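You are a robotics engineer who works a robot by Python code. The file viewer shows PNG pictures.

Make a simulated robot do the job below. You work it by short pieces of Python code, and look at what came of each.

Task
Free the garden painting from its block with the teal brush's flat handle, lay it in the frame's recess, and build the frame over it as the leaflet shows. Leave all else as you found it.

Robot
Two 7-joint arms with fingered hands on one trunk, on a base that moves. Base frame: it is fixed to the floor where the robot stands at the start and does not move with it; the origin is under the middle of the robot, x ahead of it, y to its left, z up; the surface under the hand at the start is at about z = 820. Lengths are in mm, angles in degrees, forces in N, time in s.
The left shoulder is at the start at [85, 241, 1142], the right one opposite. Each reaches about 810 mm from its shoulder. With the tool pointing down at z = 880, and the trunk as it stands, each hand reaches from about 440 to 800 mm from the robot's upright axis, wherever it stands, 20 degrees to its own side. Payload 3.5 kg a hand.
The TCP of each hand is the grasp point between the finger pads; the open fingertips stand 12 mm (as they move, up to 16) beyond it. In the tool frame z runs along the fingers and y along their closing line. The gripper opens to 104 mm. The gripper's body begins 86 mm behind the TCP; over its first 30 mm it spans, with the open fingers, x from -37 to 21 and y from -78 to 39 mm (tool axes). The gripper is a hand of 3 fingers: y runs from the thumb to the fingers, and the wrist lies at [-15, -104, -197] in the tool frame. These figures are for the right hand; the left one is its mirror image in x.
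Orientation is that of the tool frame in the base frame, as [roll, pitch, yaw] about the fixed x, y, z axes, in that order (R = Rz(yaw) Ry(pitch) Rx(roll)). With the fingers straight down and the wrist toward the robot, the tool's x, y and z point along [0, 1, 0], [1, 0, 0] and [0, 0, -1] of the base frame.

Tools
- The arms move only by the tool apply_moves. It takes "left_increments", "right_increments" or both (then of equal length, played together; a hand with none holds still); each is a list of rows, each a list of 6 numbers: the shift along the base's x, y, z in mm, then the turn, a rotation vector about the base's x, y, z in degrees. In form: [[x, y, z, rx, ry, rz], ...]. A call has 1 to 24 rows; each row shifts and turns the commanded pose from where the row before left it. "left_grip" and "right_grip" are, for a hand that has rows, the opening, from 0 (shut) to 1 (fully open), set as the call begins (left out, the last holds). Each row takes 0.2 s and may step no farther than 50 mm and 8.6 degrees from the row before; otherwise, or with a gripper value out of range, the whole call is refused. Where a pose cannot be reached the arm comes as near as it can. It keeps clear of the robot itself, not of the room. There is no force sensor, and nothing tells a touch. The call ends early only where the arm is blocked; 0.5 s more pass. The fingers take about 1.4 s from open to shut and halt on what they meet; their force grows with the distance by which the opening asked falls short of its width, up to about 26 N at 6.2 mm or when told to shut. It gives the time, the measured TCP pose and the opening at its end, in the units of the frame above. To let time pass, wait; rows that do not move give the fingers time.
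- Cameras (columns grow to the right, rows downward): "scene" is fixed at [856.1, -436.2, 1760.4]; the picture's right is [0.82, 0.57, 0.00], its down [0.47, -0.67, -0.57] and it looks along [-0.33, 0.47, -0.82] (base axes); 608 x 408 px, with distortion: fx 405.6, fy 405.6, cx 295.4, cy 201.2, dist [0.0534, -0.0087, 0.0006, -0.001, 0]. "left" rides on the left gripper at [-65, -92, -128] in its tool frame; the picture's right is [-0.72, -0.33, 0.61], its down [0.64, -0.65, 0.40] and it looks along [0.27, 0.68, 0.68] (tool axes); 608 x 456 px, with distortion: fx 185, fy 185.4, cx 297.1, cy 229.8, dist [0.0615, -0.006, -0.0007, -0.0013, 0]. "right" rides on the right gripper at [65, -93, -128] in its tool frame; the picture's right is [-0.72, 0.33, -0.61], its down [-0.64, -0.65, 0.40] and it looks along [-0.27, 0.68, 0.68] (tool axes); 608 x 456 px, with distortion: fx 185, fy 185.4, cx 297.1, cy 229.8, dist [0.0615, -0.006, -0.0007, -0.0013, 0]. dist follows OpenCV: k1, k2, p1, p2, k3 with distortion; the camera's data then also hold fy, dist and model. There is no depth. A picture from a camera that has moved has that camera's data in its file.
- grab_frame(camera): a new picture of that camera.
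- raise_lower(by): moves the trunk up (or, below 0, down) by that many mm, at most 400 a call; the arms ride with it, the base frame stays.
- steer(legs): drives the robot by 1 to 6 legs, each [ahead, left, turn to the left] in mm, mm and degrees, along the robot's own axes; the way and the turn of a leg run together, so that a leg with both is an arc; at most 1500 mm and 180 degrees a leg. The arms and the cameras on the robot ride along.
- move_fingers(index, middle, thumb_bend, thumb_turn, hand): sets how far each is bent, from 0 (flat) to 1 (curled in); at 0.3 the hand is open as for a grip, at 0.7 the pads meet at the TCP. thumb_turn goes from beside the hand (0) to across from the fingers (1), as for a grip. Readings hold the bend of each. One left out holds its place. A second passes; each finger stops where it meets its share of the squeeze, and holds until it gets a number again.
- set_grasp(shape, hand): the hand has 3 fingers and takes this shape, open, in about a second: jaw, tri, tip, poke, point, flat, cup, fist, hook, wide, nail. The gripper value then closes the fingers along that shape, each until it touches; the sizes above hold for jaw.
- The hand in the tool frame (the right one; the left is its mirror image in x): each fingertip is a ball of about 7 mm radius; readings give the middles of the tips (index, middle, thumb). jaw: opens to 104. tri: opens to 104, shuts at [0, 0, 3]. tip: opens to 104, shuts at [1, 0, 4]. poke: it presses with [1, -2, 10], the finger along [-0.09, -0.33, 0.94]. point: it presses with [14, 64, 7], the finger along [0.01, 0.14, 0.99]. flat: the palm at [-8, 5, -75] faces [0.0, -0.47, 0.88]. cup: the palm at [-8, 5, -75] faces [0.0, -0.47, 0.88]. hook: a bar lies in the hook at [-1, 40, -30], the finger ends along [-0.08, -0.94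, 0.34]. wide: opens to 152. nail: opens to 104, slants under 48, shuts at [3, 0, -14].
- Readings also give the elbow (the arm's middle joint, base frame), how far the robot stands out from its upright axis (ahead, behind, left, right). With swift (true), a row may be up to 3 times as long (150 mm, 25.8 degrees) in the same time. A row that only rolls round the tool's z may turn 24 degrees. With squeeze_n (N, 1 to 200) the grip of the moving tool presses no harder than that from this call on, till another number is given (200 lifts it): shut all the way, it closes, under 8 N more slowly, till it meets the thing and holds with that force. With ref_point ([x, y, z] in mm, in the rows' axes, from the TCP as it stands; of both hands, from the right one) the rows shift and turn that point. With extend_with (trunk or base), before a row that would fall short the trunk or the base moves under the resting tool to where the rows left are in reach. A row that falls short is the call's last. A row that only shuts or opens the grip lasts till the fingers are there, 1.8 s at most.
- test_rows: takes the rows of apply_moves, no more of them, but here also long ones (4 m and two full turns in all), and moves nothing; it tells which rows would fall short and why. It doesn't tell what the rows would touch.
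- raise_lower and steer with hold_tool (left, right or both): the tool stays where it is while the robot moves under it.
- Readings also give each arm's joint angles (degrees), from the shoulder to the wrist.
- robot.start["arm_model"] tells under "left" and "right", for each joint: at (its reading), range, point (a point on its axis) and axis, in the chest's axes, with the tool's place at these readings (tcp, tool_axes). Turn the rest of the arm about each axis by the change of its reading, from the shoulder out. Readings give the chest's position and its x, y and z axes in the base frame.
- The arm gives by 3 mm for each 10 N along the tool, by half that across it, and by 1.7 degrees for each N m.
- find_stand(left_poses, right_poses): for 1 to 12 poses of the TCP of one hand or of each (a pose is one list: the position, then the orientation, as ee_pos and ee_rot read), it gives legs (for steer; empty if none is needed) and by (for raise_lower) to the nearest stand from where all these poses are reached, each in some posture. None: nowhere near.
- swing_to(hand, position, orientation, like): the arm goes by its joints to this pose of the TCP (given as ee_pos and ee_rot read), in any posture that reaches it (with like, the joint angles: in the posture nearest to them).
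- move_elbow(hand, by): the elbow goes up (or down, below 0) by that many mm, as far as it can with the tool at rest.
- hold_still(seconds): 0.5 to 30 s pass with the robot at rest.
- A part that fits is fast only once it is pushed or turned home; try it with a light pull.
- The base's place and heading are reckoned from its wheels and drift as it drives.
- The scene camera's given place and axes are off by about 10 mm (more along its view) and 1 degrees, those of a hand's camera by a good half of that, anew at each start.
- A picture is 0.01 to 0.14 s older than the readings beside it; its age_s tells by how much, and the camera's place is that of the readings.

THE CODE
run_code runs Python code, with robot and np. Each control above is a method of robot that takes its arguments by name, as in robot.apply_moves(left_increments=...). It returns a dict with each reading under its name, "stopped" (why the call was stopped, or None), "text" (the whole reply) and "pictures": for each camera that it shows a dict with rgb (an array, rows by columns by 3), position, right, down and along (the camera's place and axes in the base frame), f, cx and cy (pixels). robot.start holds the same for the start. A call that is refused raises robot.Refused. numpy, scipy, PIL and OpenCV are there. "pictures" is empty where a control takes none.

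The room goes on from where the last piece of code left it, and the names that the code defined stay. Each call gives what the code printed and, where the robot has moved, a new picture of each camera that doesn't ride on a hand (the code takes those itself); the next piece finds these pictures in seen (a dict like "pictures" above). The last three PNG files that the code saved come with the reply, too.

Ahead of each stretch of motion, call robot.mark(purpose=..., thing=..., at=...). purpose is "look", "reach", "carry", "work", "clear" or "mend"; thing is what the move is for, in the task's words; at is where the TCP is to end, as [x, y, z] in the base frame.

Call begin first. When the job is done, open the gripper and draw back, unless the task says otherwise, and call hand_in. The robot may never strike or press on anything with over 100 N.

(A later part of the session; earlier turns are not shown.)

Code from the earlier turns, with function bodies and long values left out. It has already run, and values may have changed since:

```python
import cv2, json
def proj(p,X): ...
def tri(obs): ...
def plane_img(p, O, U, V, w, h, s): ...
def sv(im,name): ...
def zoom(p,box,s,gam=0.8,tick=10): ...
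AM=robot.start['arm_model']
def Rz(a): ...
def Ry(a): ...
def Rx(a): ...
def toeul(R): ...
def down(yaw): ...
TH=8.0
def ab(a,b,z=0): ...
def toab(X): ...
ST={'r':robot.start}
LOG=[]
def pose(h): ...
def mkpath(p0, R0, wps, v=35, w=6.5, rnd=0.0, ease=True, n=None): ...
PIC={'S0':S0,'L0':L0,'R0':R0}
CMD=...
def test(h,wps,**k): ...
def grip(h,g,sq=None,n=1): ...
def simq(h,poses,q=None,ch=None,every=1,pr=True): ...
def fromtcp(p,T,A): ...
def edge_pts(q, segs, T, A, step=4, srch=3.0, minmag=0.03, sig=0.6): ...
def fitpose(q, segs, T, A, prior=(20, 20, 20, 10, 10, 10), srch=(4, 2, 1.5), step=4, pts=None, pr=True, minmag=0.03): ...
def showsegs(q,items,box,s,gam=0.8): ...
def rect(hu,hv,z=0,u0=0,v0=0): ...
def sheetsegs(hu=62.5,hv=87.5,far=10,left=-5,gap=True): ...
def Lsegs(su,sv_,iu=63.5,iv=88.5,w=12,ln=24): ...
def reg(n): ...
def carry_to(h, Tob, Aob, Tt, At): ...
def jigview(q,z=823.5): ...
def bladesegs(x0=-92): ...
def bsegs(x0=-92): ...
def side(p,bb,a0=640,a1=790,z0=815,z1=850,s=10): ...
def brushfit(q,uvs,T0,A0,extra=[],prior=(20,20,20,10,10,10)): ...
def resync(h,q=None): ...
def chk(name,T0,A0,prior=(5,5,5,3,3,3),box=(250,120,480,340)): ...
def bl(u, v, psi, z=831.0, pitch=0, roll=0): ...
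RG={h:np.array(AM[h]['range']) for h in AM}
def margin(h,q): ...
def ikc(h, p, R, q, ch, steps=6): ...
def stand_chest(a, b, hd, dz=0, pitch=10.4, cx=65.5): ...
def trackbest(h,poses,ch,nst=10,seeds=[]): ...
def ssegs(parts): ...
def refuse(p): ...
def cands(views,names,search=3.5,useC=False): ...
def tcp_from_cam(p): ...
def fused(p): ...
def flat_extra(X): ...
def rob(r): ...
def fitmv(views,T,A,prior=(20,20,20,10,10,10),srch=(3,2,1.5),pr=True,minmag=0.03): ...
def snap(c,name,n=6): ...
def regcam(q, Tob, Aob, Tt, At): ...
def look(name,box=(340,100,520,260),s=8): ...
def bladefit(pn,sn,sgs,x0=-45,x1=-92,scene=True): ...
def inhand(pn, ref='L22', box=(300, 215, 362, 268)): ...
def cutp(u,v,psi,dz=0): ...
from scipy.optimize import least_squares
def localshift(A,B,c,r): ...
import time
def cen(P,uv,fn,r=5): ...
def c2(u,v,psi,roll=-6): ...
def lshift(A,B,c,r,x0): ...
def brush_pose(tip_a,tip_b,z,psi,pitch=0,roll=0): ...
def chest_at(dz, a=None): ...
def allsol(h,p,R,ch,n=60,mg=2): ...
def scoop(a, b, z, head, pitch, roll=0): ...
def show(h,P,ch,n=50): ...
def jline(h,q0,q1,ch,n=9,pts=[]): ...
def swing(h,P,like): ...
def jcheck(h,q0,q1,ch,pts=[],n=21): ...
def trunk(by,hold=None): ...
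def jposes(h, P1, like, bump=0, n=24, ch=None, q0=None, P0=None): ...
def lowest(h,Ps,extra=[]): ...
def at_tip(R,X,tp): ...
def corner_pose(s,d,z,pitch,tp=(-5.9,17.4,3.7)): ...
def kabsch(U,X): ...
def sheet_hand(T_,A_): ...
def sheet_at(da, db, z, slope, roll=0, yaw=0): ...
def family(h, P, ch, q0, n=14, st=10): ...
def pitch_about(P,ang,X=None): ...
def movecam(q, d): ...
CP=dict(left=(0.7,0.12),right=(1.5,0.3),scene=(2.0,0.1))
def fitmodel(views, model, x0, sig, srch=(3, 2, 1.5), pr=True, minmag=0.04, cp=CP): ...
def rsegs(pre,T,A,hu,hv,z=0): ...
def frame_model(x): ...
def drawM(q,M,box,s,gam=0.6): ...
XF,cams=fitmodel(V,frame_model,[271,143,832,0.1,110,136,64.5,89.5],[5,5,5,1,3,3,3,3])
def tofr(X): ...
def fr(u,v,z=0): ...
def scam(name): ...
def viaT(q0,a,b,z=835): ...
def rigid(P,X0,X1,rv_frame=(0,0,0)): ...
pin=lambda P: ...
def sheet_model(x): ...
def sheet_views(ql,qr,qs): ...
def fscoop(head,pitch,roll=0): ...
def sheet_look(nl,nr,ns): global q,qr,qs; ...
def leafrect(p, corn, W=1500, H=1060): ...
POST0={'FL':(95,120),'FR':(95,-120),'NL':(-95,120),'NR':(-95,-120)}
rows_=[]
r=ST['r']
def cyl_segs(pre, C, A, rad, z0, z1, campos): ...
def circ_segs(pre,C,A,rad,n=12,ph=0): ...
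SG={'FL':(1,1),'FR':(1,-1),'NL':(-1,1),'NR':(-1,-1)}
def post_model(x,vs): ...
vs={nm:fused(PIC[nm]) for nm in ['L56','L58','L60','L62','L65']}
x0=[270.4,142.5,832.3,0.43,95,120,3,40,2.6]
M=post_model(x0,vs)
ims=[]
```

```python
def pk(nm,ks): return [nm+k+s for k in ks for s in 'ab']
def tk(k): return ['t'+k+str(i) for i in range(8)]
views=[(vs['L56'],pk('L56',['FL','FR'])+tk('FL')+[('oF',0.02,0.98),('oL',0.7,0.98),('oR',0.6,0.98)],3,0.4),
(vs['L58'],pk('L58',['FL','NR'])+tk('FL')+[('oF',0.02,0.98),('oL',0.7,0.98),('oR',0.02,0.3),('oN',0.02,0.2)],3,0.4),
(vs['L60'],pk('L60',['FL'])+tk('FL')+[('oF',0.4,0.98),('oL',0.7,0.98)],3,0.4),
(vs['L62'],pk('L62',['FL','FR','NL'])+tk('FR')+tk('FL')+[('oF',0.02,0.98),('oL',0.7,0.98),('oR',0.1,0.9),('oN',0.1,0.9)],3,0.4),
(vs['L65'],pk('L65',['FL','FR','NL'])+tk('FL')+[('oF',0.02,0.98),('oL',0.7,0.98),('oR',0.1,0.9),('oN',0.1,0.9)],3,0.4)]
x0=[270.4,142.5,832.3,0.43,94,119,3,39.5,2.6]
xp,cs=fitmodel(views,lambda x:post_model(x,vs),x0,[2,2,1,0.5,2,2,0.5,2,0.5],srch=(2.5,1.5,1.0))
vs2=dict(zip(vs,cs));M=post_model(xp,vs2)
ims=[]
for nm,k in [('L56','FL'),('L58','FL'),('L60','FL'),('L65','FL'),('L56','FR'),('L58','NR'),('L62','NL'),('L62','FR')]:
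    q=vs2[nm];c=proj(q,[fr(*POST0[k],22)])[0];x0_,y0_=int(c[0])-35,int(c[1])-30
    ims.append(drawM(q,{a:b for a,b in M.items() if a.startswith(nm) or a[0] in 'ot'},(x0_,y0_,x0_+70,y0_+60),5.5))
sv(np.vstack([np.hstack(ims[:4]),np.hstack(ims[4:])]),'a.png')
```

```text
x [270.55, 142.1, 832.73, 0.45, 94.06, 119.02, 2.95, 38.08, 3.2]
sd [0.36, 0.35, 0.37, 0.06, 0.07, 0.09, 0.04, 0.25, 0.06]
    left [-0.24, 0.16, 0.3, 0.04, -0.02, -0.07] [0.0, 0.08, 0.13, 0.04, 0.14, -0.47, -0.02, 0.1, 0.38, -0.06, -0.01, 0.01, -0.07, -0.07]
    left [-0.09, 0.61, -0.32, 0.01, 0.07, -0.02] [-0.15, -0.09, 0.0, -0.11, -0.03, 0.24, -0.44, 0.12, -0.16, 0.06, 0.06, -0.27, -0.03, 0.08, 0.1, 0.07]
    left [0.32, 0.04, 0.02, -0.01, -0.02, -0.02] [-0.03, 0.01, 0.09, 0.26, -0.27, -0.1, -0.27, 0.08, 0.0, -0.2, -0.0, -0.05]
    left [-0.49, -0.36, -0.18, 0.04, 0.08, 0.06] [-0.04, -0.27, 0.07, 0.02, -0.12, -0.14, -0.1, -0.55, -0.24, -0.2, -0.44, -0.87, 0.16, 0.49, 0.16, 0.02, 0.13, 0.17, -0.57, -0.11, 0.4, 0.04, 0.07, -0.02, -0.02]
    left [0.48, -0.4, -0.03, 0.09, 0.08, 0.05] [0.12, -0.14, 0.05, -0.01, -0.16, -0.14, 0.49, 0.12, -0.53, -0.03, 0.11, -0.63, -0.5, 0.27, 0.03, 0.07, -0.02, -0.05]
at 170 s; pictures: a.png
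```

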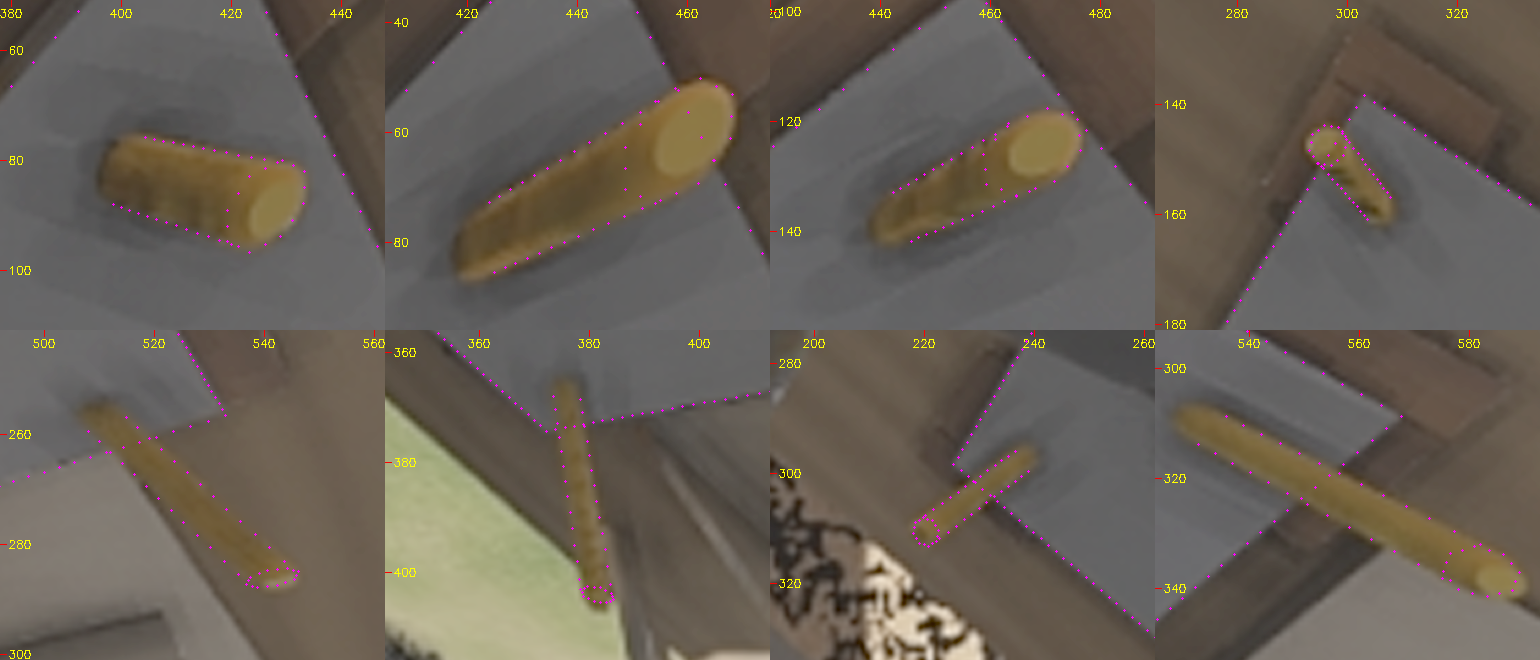

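```python
XF=np.array([270.5,142.2,832.6,0.45]+list(XF[4:]));FT,FA=ab(*XF[:3]),Rz(TH+XF[3])
PU,PV,PH=94.,119.,39.5
ims=[];names=[]
for nm,p in PIC.items():
    if nm[0]=='S': continue
    q=fused(p) if 'tcp' in p else p
    c=proj(q,[ab(540,-290,930)])[0]
    if 10<c[0]<600 and 10<c[1]<446: names.append((nm,np.round(c).tolist(),round(float(np.linalg.norm(q['position']-ab(540,-290,930))))))
print(names)
```

```text
[('R0', [327.0, 268.0], 552), ('L3', [247.0, 44.0], 647), ('L12', [232.0, 31.0], 648), ('L13', [214.0, 19.0], 645), ('L14', [213.0, 20.0], 646), ('L15', [165.0, 19.0], 635), ('L16', [163.0, 18.0], 634), ('L17', [250.0, 10.0], 645), ('L21', [257.0, 32.0], 649), ('L33', [43.0, 379.0], 805), ('R1', [327.0, 269.0], 552), ('L55', [403.0, 434.0], 1066), ('R2', [304.0, 276.0], 621), ('R3', [304.0, 276.0], 620), ('R4', [304.0, 276.0], 621), ('R5', [304.0, 276.0], 621), ('R6', [304.0, 276.0], 621), ('R7', [304.0, 276.0], 621), ('R8', [304.0, 276.0], 621), ('R9', [304.0, 276.0], 621), ('R10', [304.0, 276.0], 621), ('R11', [304.0, 276.0], 620)]
at 170 s; pictures: none, as the robot has not moved
```

```python
s=scam('S33');sv(zoom(s,(215,215,315,405),6,0.7),'a.png')
q=fused(PIC['R11']);q1=fused(PIC['R1'])
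sv(np.hstack([zoom(q,(255,225,325,300),10,0.7),zoom(q1,(272,220,342,295),10,0.7)]),'b.png')
q=fused(PIC['L3']);sv(zoom(q,(170,0,330,110),8,0.7),'c.png')
```

```text
at 170 s; pictures: a.png, b.png, c.png
```

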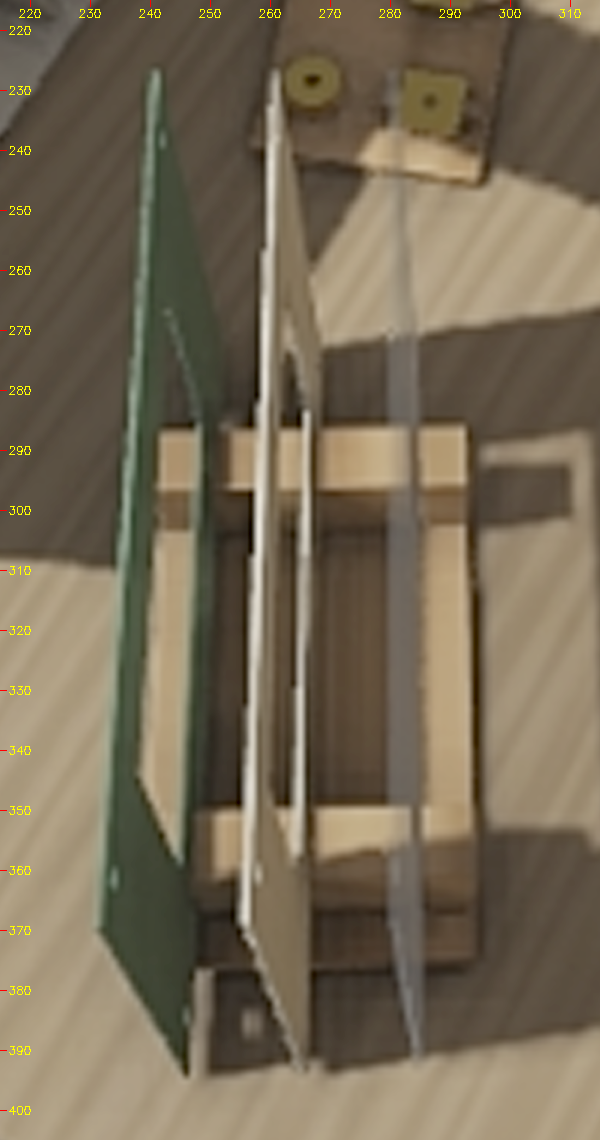

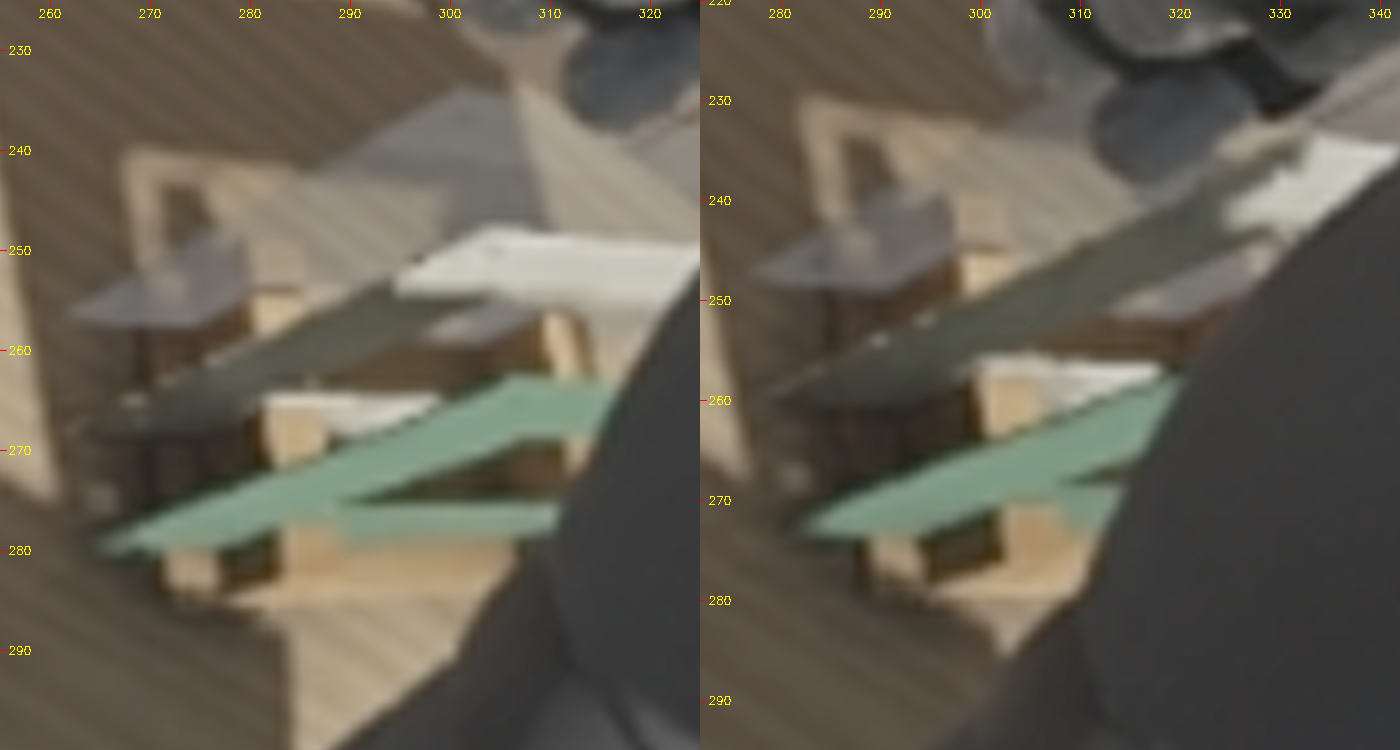

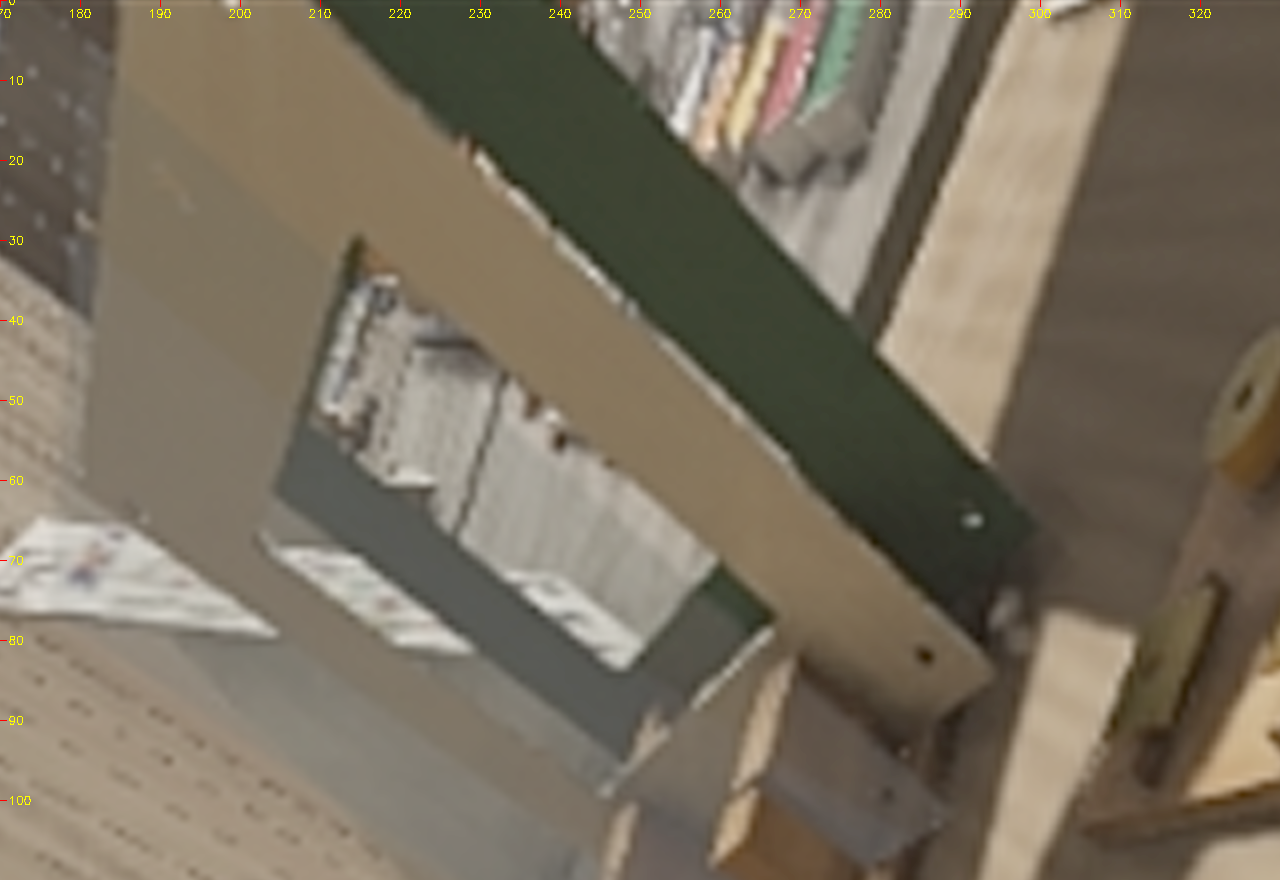

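```python
s=scam('S33');qr=dict(cams[3]);qr['rgb']=PIC['R11']['rgb'];ql=fused(PIC['L3'])
OB={'green':dict(nt=[(s,(241,226.5)),(qr,(306.5,262.3))],nb=[(qr,(264,279.5)),(ql,(299.5,66))],ft=[(s,(231.5,370))],fb=[(s,(246.5,394.5))]),
'cream':dict(nt=[(s,(261,226.5)),(qr,(304,247.3))],nb=[(qr,(262,268)),(ql,(294.5,84))],ft=[(s,(256,369.5))],fb=[(s,(266,393.5))]),
'pane':dict(nt=[(s,(281,226.5)),(qr,(302,233.5))],nb=[(qr,(262,256.3)),(ql,(288,102.5))],ft=[(s,(280,369))],fb=[(s,(285.5,392.5))])}
def platepose(x): # near-bottom corner, heading, lean ; axes: along (long), normal, up
    return ab(*x[:3]),Rz(TH+x[3])@Rx(x[4])
RK={}
for k,o in OB.items():
    for c in ('nt','nb'): X,e=tri(o[c]);print(k,c,np.round(toab(X),1),e)
    def res(x):
        T,A=platepose(x);P={'nb':T,'nt':T+A[:,2]*220,'fb':T+A[:,0]*270,'ft':T+A[:,0]*270+A[:,2]*220}
        return np.concatenate([(proj(c,[P[n]])[0]-uv) for n in o for c,uv in o[n]])
    so=least_squares(res,[500,-200,828,-63,0]);RK[k]=so.x;print('  ',np.round(so.x,1),np.round(so.fun,1))
```

```text
green nt [ 503.6 -205.1 1049.8] [0.2, 0.2]
green nb [ 508.6 -205.2  828.3] [0.9, 0.9]
   [ 508.3 -203.4  829.2  -61.9    1.3] [ 0.2  0.4  0.1  0.1 -0.6 -0.  -0.3 -0.2 -0.  -0.4  0.   0.3]
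cream nt [ 539.3 -186.8 1049.5] [0.1, 0.1]
cream nb [ 542.3 -184.   827.6] [0.4, 0.4]
   [ 543.  -184.4  828.2  -61.9    1.2] [-0.   0.2 -0.4  0.3  0.3 -0.2 -0.3  0.   0.2 -0.7 -0.2  0.6]
pane nt [ 575.  -168.9 1049.8] [0.4, 0.4]
pane nb [ 580.3 -167.2  828.3] [0.6, 0.6]
   [ 580.3 -165.2  829.5  -62.2    1.7] [-0.2 -0.2 -0.4 -0.1 -0.2 -0.5  0.1 -0.3  0.  -0.6  0.   1.3]
at 170 s; pictures: none, as the robot has not moved
```

```python
print([k for k in robot.start.keys()]);print(robot.start['arm_model'].keys(),robot.start['arm_model']['left'].keys())
print(len(LOG),type(LOG));
seen_=set()
for nm,p in PIC.items():
    if nm[0]=='L' and 'tips' in p: print(nm,p['tips'])
```

```text
['stopped', 'text', 'time', 'left_ee_pos', 'left_ee_rot', 'left_grip_width', 'left_shape', 'left_bend', 'left_fingertips', 'left_joint angles', 'left_elbow', 'right_ee_pos', 'right_ee_rot', 'right_grip_width', 'right_shape', 'right_bend', 'right_fingertips', 'right_joint angles', 'right_elbow', 'trunk travel left (down, up)', 'robot x, y, heading', 'stands out', 'chest position', 'chest axes', 'pictures', 'arm_model']
dict_keys(['left', 'right']) dict_keys(['at', 'range', 'point', 'axis', 'slides', 'tcp', 'tool_axes'])
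0 <class 'list'>
L0 [[-5.8, 57.2, 2.8], [10.3, 58.6, 4.2], [-0.3, -58.7, 2.2]]
L1 [[-6.4, 35.1, 3.4], [11.1, 35.4, 4.0], [0.6, -36.2, 3.0]]
L2 [[-6.4, 35.1, 3.4], [11.1, 35.4, 4.0], [0.6, -36.2, 3.0]]
L3 [[-6.4, 35.1, 3.4], [11.1, 35.4, 4.0], [0.6, -36.2, 3.0]]
L4 [[-5.2, 77.3, -10.1], [10.7, 77.8, -8.2], [-0.6, -77.6, -9.1]]
L5 [[-5.7, 66.7, -1.7], [10.6, 66.0, 0.9], [-0.2, -68.7, -4.1]]
L6 [[-6.2, 65.6, -0.7], [11.2, 65.2, 2.7], [-2.4, -70.4, -3.7]]
L7 [[-6.2, 65.6, -0.7], [11.2, 65.2, 2.7], [-1.8, -68.9, -4.0]]
L8 [[-6.2, 65.6, -0.7], [11.2, 65.2, 2.7], [-1.8, -68.9, -4.0]]
L9 [[-6.2, 65.6, -0.7], [11.2, 65.2, 2.7], [-1.8, -68.9, -4.0]]
L10 [[-6.2, 65.6, -0.7], [11.2, 65.2, 2.7], [-1.8, -68.9, -4.0]]
L11 [[-5.7, 80.4, -11.3], [11.4, 81.1, -11.3], [0.1, -82.2, -12.9]]
L12 [[-5.8, 26.6, 3.9], [10.5, 27.2, 4.1], [0.1, -27.8, 2.9]]
L13 [[-5.8, 26.6, 3.9], [10.5, 27.2, 4.1], [0.1, -27.8, 2.9]]
L14 [[-7.3, 9.8, 3.0], [11.6, 13.3, 2.8], [-1.1, -18.2, 2.3]]
L15 [[-5.7, 9.0, 3.6], [10.6, 13.2, 3.8], [-2.0, -17.2, 2.1]]
L16 [[-5.7, 27.4, 4.1], [11.5, 29.3, 4.5], [-1.0, -30.5, 3.2]]
L17 [[-5.5, 26.1, 4.6], [11.1, 26.0, 2.7], [0.7, -26.9, 2.7]]
L18 [[-5.5, 26.1, 4.6], [11.1, 26.0, 2.7], [0.7, -26.9, 2.7]]
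L19 [[-5.5, 26.1, 4.6], [11.1, 26.0, 2.7], [0.7, -26.9, 2.7]]
L20 [[-6.7, 14.3, 3.7], [11.6, 14.2, 3.9], [-0.2, -20.5, 2.8]]
L21 [[-5.6, 13.9, 5.3], [11.6, 14.2, 3.9], [0.2, -18.2, 2.9]]
L22 [[-5.6, 13.9, 5.3], [11.6, 14.2, 3.9], [0.2, -18.2, 2.9]]
L23 [[-5.6, 13.9, 5.3], [11.6, 14.2, 3.9], [0.2, -18.2, 2.9]]
L24 [[-5.6, 13.9, 5.3], [11.6, 14.2, 3.9], [0.2, -18.2, 2.9]]
L25 [[-6.4, 13.4, 4.8], [11.4, 13.3, 3.6], [-0.5, -17.6, 2.8]]
L26 [[-6.4, 13.4, 4.8], [11.4, 13.3, 3.6], [-0.5, -17.6, 2.8]]
L27 [[-5.7, 13.2, 4.5], [10.9, 14.4, 4.9], [0.9, -18.8, 2.4]]
L28 [[-7.3, 12.3, 3.7], [11.5, 13.8, 4.7], [-1.0, -18.5, 3.3]]
L29 [[-7.3, 12.3, 3.7], [11.5, 13.8, 4.7], [-1.0, -18.5, 3.3]]
L30 [[-7.3, 12.3, 3.7], [11.5, 13.8, 4.7], [-1.0, -18.5, 3.3]]
L31 [[-6.3, 12.8, 4.4], [11.5, 13.8, 4.7], [-1.5, -18.8, 2.9]]
L32 [[-5.4, 13.3, 4.2], [11.5, 13.8, 4.7], [0.4, -19.3, 3.1]]
L33 [[-5.7, 12.9, 4.1], [11.5, 13.8, 4.7], [1.2, -19.4, 3.0]]
L34 [[-5.7, 12.9, 4.1], [11.5, 13.8, 4.7], [0.3, -18.6, 2.8]]
L35 [[-5.7, 12.9, 4.1], [11.5, 13.8, 4.7], [0.3, -18.6, 2.8]]
L36 [[-5.7, 12.9, 4.1], [11.5, 13.8, 4.7], [0.3, -18.6, 2.8]]
L37 [[-5.7, 12.9, 4.1], [11.5, 13.8, 4.7], [0.3, -18.6, 2.8]]
L38 [[-5.7, 12.9, 4.1], [10.9, 14.8, 4.4], [0.4, -17.7, 3.2]]
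L39 [[-5.7, 12.9, 4.1], [10.9, 14.8, 4.4], [0.4, -17.7, 3.2]]
L40 [[-5.7, 12.9, 4.1], [9.7, 14.3, 3.8], [0.4, -17.7, 3.2]]
L41 [[-5.7, 12.9, 4.1], [12.3, 14.1, 3.8], [0.4, -17.7, 3.2]]
L42 [[-5.7, 12.9, 4.1], [10.8, 15.7, 3.8], [0.6, -17.4, 3.6]]
L43 [[-5.7, 12.9, 4.1], [9.9, 14.7, 3.5], [0.0, -17.7, 3.3]]
L44 [[-5.7, 12.9, 4.1], [10.4, 14.1, 4.6], [-0.6, -17.4, 2.5]]
L45 [[-5.7, 12.9, 4.1], [10.4, 14.1, 4.6], [-0.4, -17.9, 2.6]]
L46 [[-5.7, 12.9, 4.1], [10.4, 14.7, 3.9], [-0.4, -17.9, 2.6]]
L47 [[-5.7, 12.9, 4.1], [10.4, 14.7, 3.9], [-0.4, -17.9, 2.6]]
L48 [[-6.3, 27.6, 4.3], [10.9, 28.0, 3.8], [0.3, -29.0, 3.1]]
L49 [[-5.9, 17.4, 3.7], [11.3, 16.7, 3.7], [-0.6, -19.4, 2.9]]
L50 [[-5.9, 17.4, 3.7], [11.0, 13.5, 2.6], [-0.6, -19.4, 2.9]]
L51 [[-5.9, 17.4, 3.7], [11.2, 16.5, 4.3], [-0.6, -19.4, 2.9]]
L52 [[-5.9, 17.4, 3.7], [11.1, 17.6, 4.2], [-0.6, -19.4, 2.9]]
L53 [[-5.3, 16.5, 3.8], [11.1, 17.6, 4.2], [-0.6, -19.4, 2.9]]
L54 [[-10.2, 0.6, 4.0], [9.3, 0.2, 3.9], [-1.0, -7.3, 3.6]]
L55 [[-10.2, 0.6, 4.0], [9.3, 0.2, 3.9], [-1.0, -7.3, 3.6]]
L56 [[-10.2, 0.6, 4.0], [9.3, -0.1, 3.6], [-1.0, -7.3, 3.6]]
L57 [[-9.8, -0.3, 4.0], [9.3, -0.1, 3.6], [-1.7, -8.6, 4.8]]
L58 [[-3.9, -13.3, -3.6], [10.0, -6.5, 0.9], [4.1, -25.3, 2.8]]
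L59 [[-4.0, -6.2, 1.1], [9.1, -2.7, -0.4], [3.3, -27.0, 2.5]]
L60 [[-4.7, -2.1, 2.5], [12.6, 11.9, 4.8], [2.4, -26.4, 2.5]]
L61 [[-6.3, 11.8, 3.3], [11.2, 11.6, 2.7], [0.1, -12.8, 2.5]]
L62 [[-6.3, 11.8, 3.3], [11.5, 12.8, 4.0], [0.1, -12.8, 2.5]]
L63 [[-6.3, 11.8, 3.3], [11.5, 12.8, 4.0], [0.1, -12.8, 2.5]]
L64 [[-6.3, 11.8, 3.3], [11.6, 11.9, 4.1], [0.1, -12.8, 2.5]]
L65 [[-6.3, 11.8, 3.3], [11.6, 11.9, 4.1], [0.1, -12.8, 2.5]]
at 170 s; pictures: none, as the robot has not moved
```

```python
s=scam('S33');T,A=pose('right')
im=plane_img(s,T+A@np.array([0,-110,-140]),A[:,1],A[:,2],210,170,5);im=np.ascontiguousarray((255*(im/255.)**0.6).astype(np.uint8))
def gridyz(im,y0,z0,sc,st=20):
    for y in range(int(np.ceil(y0/st))*st,int(y0+im.shape[1]/sc),st):
        cv2.putText(im,str(y),(int((y-y0)*sc)-10,12),0,0.4,(255,255,0),1)
        for z in range(int(np.ceil(z0/st))*st,int(z0+im.shape[0]/sc),st):
            cv2.drawMarker(im,(int((y-y0)*sc),int((z-z0)*sc)),(255,0,0),cv2.MARKER_CROSS,5,1);cv2.putText(im,str(z),(2,int((z-z0)*sc)+4),0,0.4,(255,255,0),1)
    return im
sv(gridyz(im,-110,-140,5),'a.png');print('view dir in tool',A.T@((T-s['position'])/np.linalg.norm(T-s['position'])))
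out=[]
for nm in ['L65','L58']:
    q=fused(PIC[nm]);T,A=q['TA']
    im=plane_img(q,T+A@np.array([-8,-80,-100]),A[:,1],A[:,2],150,120,5);im=np.ascontiguousarray((255*(im/255.)**0.5).astype(np.uint8));out.append(gridyz(im,-80,-100,5))
sv(np.hstack(out),'b.png')
for i in range(1,34):
    nm='S%d'%i
names=list(PIC.keys())
for i,nm in enumerate(names):
    if nm[0]=='S' and i>0:
        j=i-1
        while names[j][0]!='L': j-=1
        p=PIC[names[j]]
        if 'tcp' in p:
            T,A=p['tcp'];d=T-s['position'];print(nm,names[j],np.round(A.T@d/np.linalg.norm(d),2),round(np.linalg.norm(d)),end=' | ')
```

```text
view dir in tool [ 0.5110285  -0.61562607  0.59987867]
S1 L5 [ 0.52 -0.13  0.85] 1096 | S2 L15 [-0.44 -0.55  0.71] 1217 | S3 L22 [0.79 0.08 0.61] 1651 | S4 L23 [0.79 0.03 0.62] 1651 | S5 L25 [0.78 0.07 0.62] 1642 | S6 L27 [0.77 0.08 0.64] 1677 | S7 L28 [0.78 0.07 0.62] 1664 | S8 L29 [0.78 0.07 0.62] 1663 | S9 L34 [-0.69  0.44  0.58] 1434 | S10 L35 [-0.65  0.5   0.57] 1470 | S11 L36 [-0.65  0.5   0.57] 1466 | S12 L37 [-0.8   0.12  0.59] 1409 | S13 L38 [-0.43  0.74  0.52] 1450 | S14 L39 [-0.44  0.75  0.49] 1536 | S15 L40 [0.71 0.4  0.58] 1679 | S16 L41 [0.76 0.22 0.61] 1662 | S17 L42 [ 0.62 -0.41  0.67] 1622 | S18 L43 [ 0.77 -0.15  0.61] 1665 | S19 L44 [ 0.79 -0.09  0.61] 1699 | S20 L50 [ 0.04  0.97 -0.25] 1554 | S21 L51 [-0.22  0.95 -0.24] 1572 | S22 L52 [-0.15  0.72 -0.68] 1627 | S23 L54 [-0.19  0.72 -0.66] 1610 | S24 L55 [-0.2   0.71 -0.67] 1539 | S25 L56 [ 0.28  0.91 -0.31] 1285 | S26 L57 [ 0.25  0.96 -0.1 ] 1308 | S27 L59 [ 0.24  0.97 -0.1 ] 1304 | S28 L60 [0.21 0.97 0.13] 1322 | S29 L61 [0.53 0.8  0.28] 1271 | S30 L62 [0.55 0.8  0.25] 1245 | S31 L63 [0.53 0.8  0.27] 1269 | S32 L64 [0.52 0.81 0.27] 1270 | S33 L65 [0.52 0.81 0.26] 1254 |
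at 170 s; pictures: a.png, b.png
```

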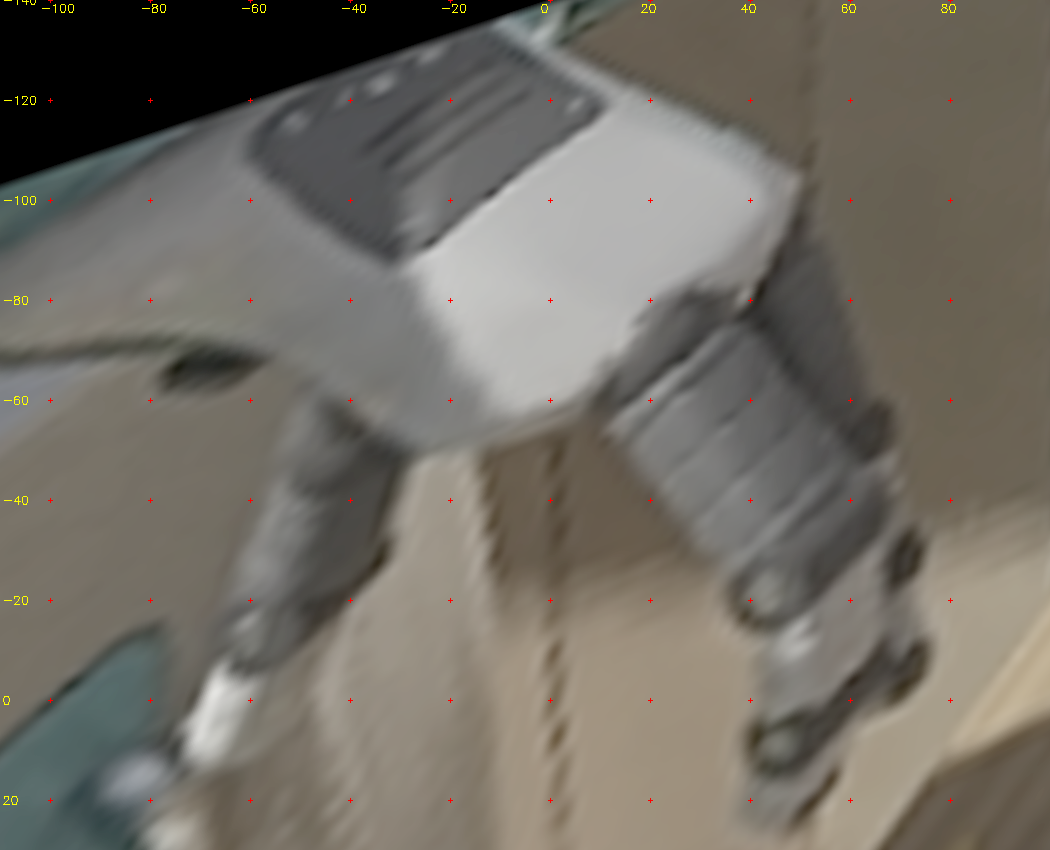

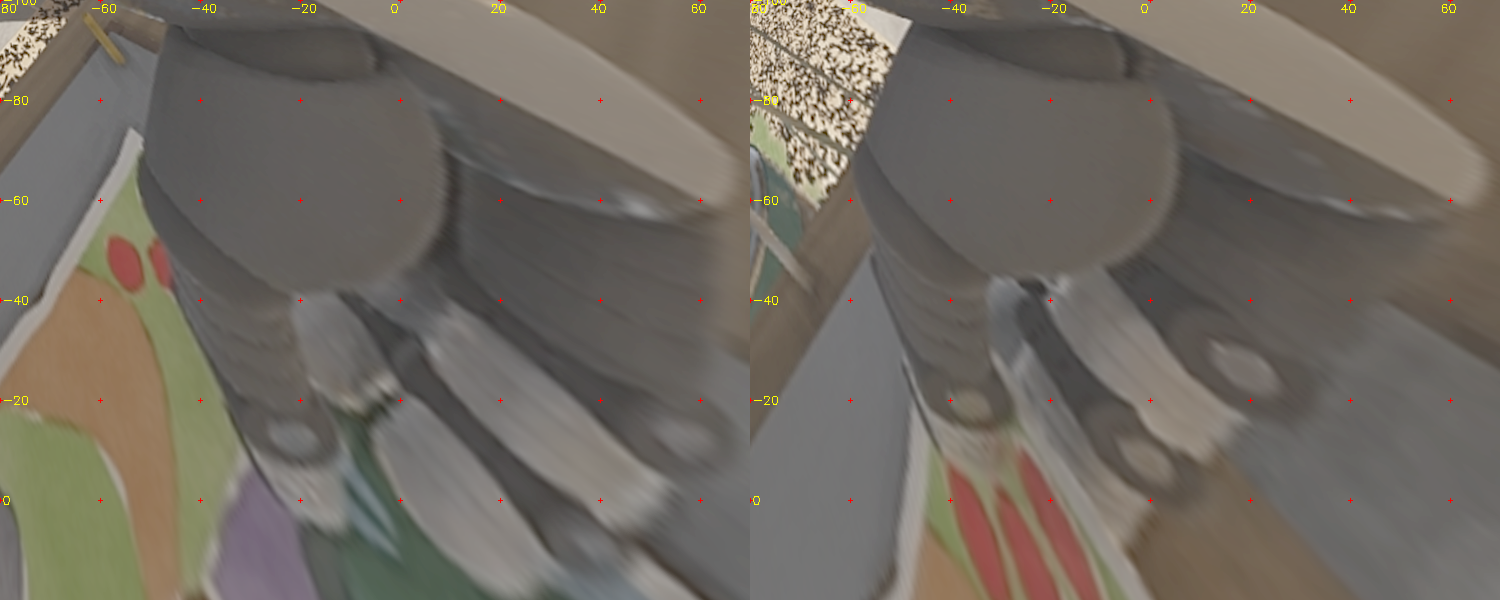

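```python
def dn(a,b,z,yaw,tilt=0): # fingers down, y heading yaw (table); tilt>0 leans the tool so that z points toward +y
    return ab(a,b,z),down(TH+yaw)@Rx(-tilt)
def best(h,P,ch,n=25):
    S=allsol(h,*P,ch,n)
    if not S: return None
    m=[min((q-RG[h][:,0]).min(),(RG[h][:,1]-q).min()) for q in S];return S,m
t0=time.time()
tests={'s2 pick':dn(702,497,835,0),'s2 pick t20':dn(702,497,835,0,20),'l2 pick':dn(600,497,838,0),'h1 pick':dn(423,497,838,0),
'far y0':dn(364,142,860,0),'far y180':dn(364,142,860,180),'near y0':dn(176,142,860,0),'near y180':dn(176,142,860,180),
'right y-90':dn(270,23,860,-90),'left y-90':dn(270,261,860,-90),'NR y-90':dn(177,22,870,-90),'NR y-135':dn(177,22,870,-135),'FR y-60':dn(365,24,870,-60),'NL y-90':dn(175,260,870,-90),'P4':dn(532,-64,838,-72),'P4b':dn(532,-64,838,18)}
for k,P in tests.items():
    o=[]
    for dz in (0,100):
        b_=best('left',P,chest_at(dz),16)
        o.append('none' if b_ is None else ' '.join(str(np.round(b_[0][i]).astype(int).tolist())+'m%d'%b_[1][i] for i in np.argsort(b_[1])[::-1][:2]))
    print(k,'\n    0:',o[0],'\n  100:',o[1])
print(time.time()-t0)
```

```text
s2 pick 
    0: [64, 43, -11, 36, 47, -60, -23]m34 [66, 48, -26, 36, 60, -56, -20]m34 
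  100: none
s2 pick t20 
    0: [65, 68, -70, 60, 90, -16, -5]m58 [53, 65, -48, 60, 81, -22, -7]m58 
  100: none
l2 pick 
    0: [26, 65, -6, 79, 64, -58, 0]m56 [30, 45, 18, 79, 44, -76, -14]m39 
  100: [33, 32, 24, 57, 32, -63, -31]m51 [46, 18, 54, 57, 5, -69, -50]m40
h1 pick 
    0: [38, 114, -72, 114, 60, -9, 43]m30 [1, 124, -54, 114, 112, 13, 4]m23 
  100: [-1, 22, 46, 99, 40, -77, -30]m38 [21, 7, 65, 99, 20, -91, -55]m23
far y0 
    0: none 
  100: [92, 40, -137, 138, 15, -82, 128]m6 [-13, 5, -14, 138, -14, -84, 20]m6
far y180 
    0: [87, 45, -90, 112, -67, 95, 75]m20 [117, 38, -127, 112, 130, -74, -118]m19 
  100: [81, 37, -105, 94, 110, -84, -119]m31 [69, 38, -88, 94, -79, 94, 63]m21
near y0 
    0: none 
  100: none
near y180 
    0: none 
  100: [67, 45, -105, 132, 88, -75, -87]m11 [47, 46, -83, 132, 83, -89, -88]m11
right y-90 
    0: none 
  100: [52, 47, -88, 132, 46, -51, 4]m12 [9, 29, -39, 132, -136, 80, 153]m12
left y-90 
    0: none 
  100: [-7, 95, -36, 129, -75, 26, 109]m15 [62, 93, -102, 129, -78, 31, 111]m15
NR y-90 
    0: none 
  100: none
NR y-135 
    0: none 
  100: [14, 24, -49, 133, 58, -98, -55]m11 [106, 10, -145, 133, -142, 9, -158]m2
FR y-60 
    0: [84, 48, -92, 142, 45, -63, 49]m2 [44, 37, -50, 142, 43, -87, 24]m2 
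  100: [19, 30, -41, 126, 32, -75, 2]m18 [75, 44, -106, 126, 30, -48, 51]m18
NL y-90 
    0: none 
  100: [162, 72, 131, 142, -111, 1, 136]m2 [160, 71, 133, 142, 7, 0, 19]m2
P4 
    0: [68, 22, -64, 90, 64, -64, -7]m45 [112, 18, -129, 90, 103, -19, 1]m18 
  100: [62, 17, -74, 69, 71, -47, -20]m40 [53, 13, -57, 69, 59, -57, -26]m36
P4b 
    0: [77, 7, -82, 90, -150, 104, -79]m11 [37, -21, -30, 90, 144, 101, -133]m2 
  100: [54, 0, -70, 71, 8, -90, 88]m23 [85, -2, -118, 71, 50, -73, 117]m21
5.535114765167236
at 170 s; pictures: none, as the robot has not moved
```

```python
for nm in ['L3','L4','L5','L6','L7','L8','L9','L10','L11']:
    p=PIC[nm];print(nm,np.round(toab(p['TA'][0]),1),np.round(toeul(p['TA'][1]),1),p['q'])
P0=CMD['left']
wps=[(P0[0]+np.array([0,0,25]),P0[1]),dn(228,552,935,0)]
po=mkpath(*P0,wps,rnd=0.7);simq('left',po,every=3)
test('left',wps,rnd=0.7)
print('jig at 0');show('left',dn(228,552,829,0),chest_at(0),40)
print('jig at 100');show('left',dn(228,552,935,0),chest_at(100),40)
```

```text
L3 [684.2 249.8 904.9] [-179.7  -15.1    8.1] [ 75.1  39.5 -39.4  52.8  87.8 -83.1 -84.7]
L4 [658.7  36.6 882.1] [179.9  -0.3  98.4] [ 67.2  16.4 -49.2  82.1  21.9 -87.9  49.9]
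L5 [656.6  33.4 828.1] [179.3  -0.3  98.2] [ 62.9  16.3 -52.2  79.2  18.8 -80.7  52.3]
L6 [656.6  34.8 872.1] [-180.    -0.2   98.1] [ 66.3  16.6 -49.8  82.2  21.8 -86.8  50.4]
L7 [348.  561.  904.5] [ 1.80e+02 -1.00e-01  1.08e+02] [ 27.9 134.3 -77.7 116.3  55.2   9.   59.8]
L8 [232.1 555.1 849. ] [-180.     0.    98.2] [  45.1  134.2 -107.   116.1   46.6   21.1   41. ]
L9 [229.6 551.5 839.9] [179.8   3.9  97.1] [  42.5  130.9 -108.2  112.3   45.3   27.4   44.1]
L10 [229.6 552.8 831.9] [179.8   3.9  97.2] [  43.9  129.8 -109.3  111.6   45.8   26.8   43. ]
L11 [269.7 541.7 913.7] [-179.8    0.    88.3] [ 29.8 140.3 -91.4 117.   38.2  30.4  53. ]
0 [285. 202. 888.] [ -53  136   10  141 -124   37    1] 0.054 elb [ 319.  406. 1331.]
3 [275. 266. 905.] [ -41  142  -13  141 -140   23   -5] 0.135 elb [ 301.  394. 1382.]
6 [262. 342. 913.] [ -19  129  -41  141 -161   24  -25] 0.132 elb [ 215.  463. 1391.]
9 [250. 418. 921.] [  33  124  -87  141 -161   26  -70] 0.023 elb [  61.  503. 1373.]
12 [237. 494. 929.] [  50  132 -103  130 -161    7  -99] 0.0 elb [  -6.  491. 1367.]
15 [228. 552. 935.] [  53  133 -108  116 -161  -11 -114] 0.0 elb [ -18.  489. 1361.]
16 left hand would fall short: row 2, 3, 4, 5, 6, 7, 8, 10 (row 2: joint 4 at its end (1 is at the shoulder); short by 19.0 mm and 3.0 degrees; another posture of the arm reaches the last pose; with extend_with the robot looks for a place from which the rows are in reach)
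jig at 0
     [-63  25  70 115  92 -54 -36] elb [-107.  412. 1058.]
     [-63 131 -70 115 108  90  20] elb [ 321.  447. 1183.]
     [-60  24  71 115 -90  57 144] elb [-105.  407. 1044.]
     [ -32   17   81  115 -105   85  140] elb [-50. 368. 933.]
     [ -13   16   89  115 -117  104  133] elb [ 23. 350. 881.]
     [ -10   16   90  115   61 -106  -48] elb [ 34. 348. 877.]
     [  21  127 -102  115 -104  -37 -162] elb [ 118.  488. 1295.]
     [  37  129 -108  115   65   27   24] elb [  69.  487. 1289.]
     [  41  130 -109  115 -119  -25 -153] elb [  57.  486. 1286.]
     [  61  135 -113  115 -162  -14 -117] elb [  -6.  477. 1257.]
     [  61  135 -113  115   16   14   65] elb [  -8.  477. 1256.]
     [  87   41  115  115  -56 -113 -149] elb [ 350.  412. 1082.]
     [  89  145 -114  115  116  -27  -46] elb [ -83.  451. 1176.]
     [  89  145 -114  115  -64   27  134] elb [ -83.  451. 1175.]
     [ 90  42 114 115 122 110  29] elb [ 349.  416. 1094.]
     [ 105   46  112  115  -66  -99 -157] elb [ 338.  434. 1146.]
     [ 124   51  108  115  -75  -86 -162] elb [ 310.  453. 1201.]
     [ 152   55   98  115  -84  -68 -165] elb [ 251.  473. 1257.]
     [ 167   55   92  115  -89  -58 -166] elb [ 213.  480. 1277.]
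     [167  55  91 115  91  58  14] elb [ 213.  480. 1277.]
jig at 100
     [-60 134 -71 116 107  83  22] elb [ 295.  440. 1313.]
     [-46  23  74 116  78 -74 -32] elb [ -95.  402. 1073.]
     [ -28   19   80  116 -112   91  143] elb [ -42.  377. 1012.]
     [-26  19  80 116  67 -93 -38] elb [ -35.  374. 1006.]
     [-21 127 -82 116  93  56  17] elb [ 198.  474. 1386.]
     [  -6   17   88  116   53 -112  -49] elb [ 51. 352. 968.]
     [ 18 127 -97 116  77  31  20] elb [  86.  491. 1399.]
     [  33  129 -102  116 -115  -22 -153] elb [  42.  492. 1389.]
     [  53  132 -108  116 -162  -11 -113] elb [ -19.  489. 1360.]
     [  62  134 -110  116  160  -11  -78] elb [ -44.  485. 1341.]
     [  64  135 -110  116  -30   12  111] elb [ -50.  484. 1336.]
     [  87   36  112  116  -56 -109 -146] elb [ 336.  397. 1197.]
     [ 88  37 113 116 123 108  33] elb [ 336.  399. 1203.]
     [  96  145 -112  116   99  -36  -31] elb [-114.  457. 1231.]
     [ 112   44  111  116  -70  -89 -156] elb [ 310.  431. 1290.]
     [116  45 110 116 108  86  23] elb [ 302.  436. 1303.]
     [139  50 104 116 100  69  18] elb [ 251.  459. 1357.]
     [157  52  99 116  94  57  17] elb [ 204.  473. 1383.]
     [ 167   53   95  116  -90  -51 -164] elb [ 176.  479. 1392.]
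at 170 s; pictures: scene
```

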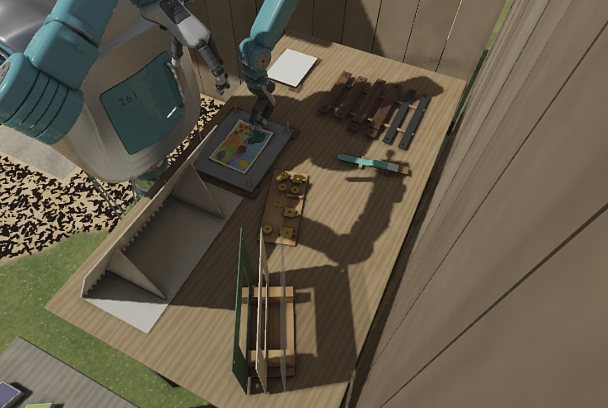

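```python
def rackpose(k): # centre, axes (long, far normal, up)
    T,A=platepose(RK[k]);return T+A[:,0]*135+A[:,2]*110,A
def gripS(k,d=18,p=20,up=0,dive=0):
    C,A=rackpose(k);el,ef,eu=A.T
    z=el;y=-ef;R=np.stack([np.cross(y,z),y,z],1)
    R=R@Ry(dive)@Rx(-p)
    return C+el*(-135+d)+eu*up,R
def gripT(k,d=16,p=20,along=-35,ang=45):
    C,A=rackpose(k);el,ef,eu=A.T
    z=el*np.cos(np.radians(ang))-eu*np.sin(np.radians(ang));y=ef;R=np.stack([np.cross(y,z),y,z],1)@Rx(-p)
    return C+el*along+eu*(110-d),R
def placed(k,G,z,mode):
    C,A=rackpose(k)
    B=FA@(np.array([[0,-1,0],[0,0,1],[-1,0,0.]]).T if mode=='S' else np.array([[0,-1,0],[0,0,-1],[1,0,0.]]).T)
    D=B@A.T;return fr(0,0,z-XF[2])+D@(G[0]-C),D@G[1]
def brief(h,P,dzs=(0,100,200),n=24,top=3):
    for dz in dzs:
        b_=best(h,P,chest_at(dz),n)
        print('   ',dz,'none' if b_ is None else ' '.join(str(np.round(b_[0][i]).astype(int).tolist())+'m%d'%b_[1][i] for i in np.argsort(b_[1])[::-1][:top]))
for k in ('green','pane'):
  for nm,G,mode in [('S20',gripS(k),'S'),('T20',gripT(k),'T')]:
    W=G[0]+G[1]@np.array([15,-104,-197]);print(k,nm,'pick',np.round(toab(G[0])),'wrist',np.round(toab(W)),'z',np.round(toab(G[1][:,2]),2));brief('left',G,(0,100))
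    if k=='green':
        Pp=placed(k,G,872,mode);W=Pp[0]+Pp[1]@np.array([15,-104,-197]);print(' place',np.round(toab(Pp[0])),'wrist',np.round(toab(W)),'z',np.round(toab(Pp[1][:,2]),2));brief('left',Pp)
```

```text
green S20 pick [ 515. -220.  939.] wrist [590. -11. 958.] z [ 0.14 -0.99 -0.01]
    0 [65, -2, -47, 44, -56, 78, -1]m20 [94, -1, -129, 44, 35, 73, -33]m18 [58, -19, 0, 44, -104, 98, 2]m3
    100 none
 place [270. 259. 872.] wrist [ 253.  409. 1037.] z [ 0.01 -0.94 -0.34]
    0 [23, 122, -68, 141, 138, -23, 74]m3 [20, 122, -66, 141, -37, 21, -111]m3 [4, 127, -58, 141, -7, 17, -140]m3
    100 [-19, 103, -39, 125, 130, -15, 79]m18 [-3, 100, -52, 125, 119, -19, 88]m18 [49, 98, -99, 125, 107, -27, 97]m18
    200 [2, 77, -58, 104, 107, -28, 91]m40 [-26, 66, -19, 104, -88, 43, -85]m40 [-25, 23, 20, 104, 62, -88, 84]m26
green T20 pick [ 551. -294. 1033.] wrist [ 349. -270. 1125.] z [ 0.63 -0.42 -0.66]
    0 none
    100 none
 place [364. 178. 872.] wrist [ 458.  295. 1037.] z [-0.66 -0.67 -0.34]
    0 [-41, 130, 14, 114, 146, -47, 63]m16 [117, 68, -131, 114, -58, 64, -98]m15 [33, 59, -27, 114, -83, 100, -85]m15
    100 [72, 61, -98, 97, 110, -66, 77]m47 [72, 61, -99, 97, -69, 66, -103]m47 [32, 54, -43, 97, 90, -89, 81]m25
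    200 [46, 46, -79, 70, -78, 70, -115]m45 [37, 44, -61, 70, 91, -78, 66]m37 [34, 43, -56, 70, -92, 80, -114]m35
pane S20 pick [ 586. -183.  939.] wrist [662.  26. 959.] z [ 0.14 -0.99 -0.01]
    0 none
    100 none
pane T20 pick [ 622. -256. 1033.] wrist [ 419. -232. 1124.] z [ 0.63 -0.42 -0.65]
    0 none
    100 none
at 170 s; pictures: none, as the robot has not moved
```

```python
ims=[]
for nm in ['L0','L1','L12','L65','L56','L58']:
    q=fused(PIC[nm]);im=zoom(q,(225,180,335,300),4.6,0.5);T,A=q['TA']
    for t in PIC[nm]['tips']:
        u=proj(q,[T+A@np.array(t)])[0];cv2.drawMarker(im,(int((u[0]-225)*4.6),int((u[1]-180)*4.6)),(255,0,0),cv2.MARKER_CROSS,7,1)
    ims.append(im)
sv(np.vstack([np.hstack(ims[:3]),np.hstack(ims[3:])]),'a.png')
```

```text
at 170 s; pictures: a.png
```

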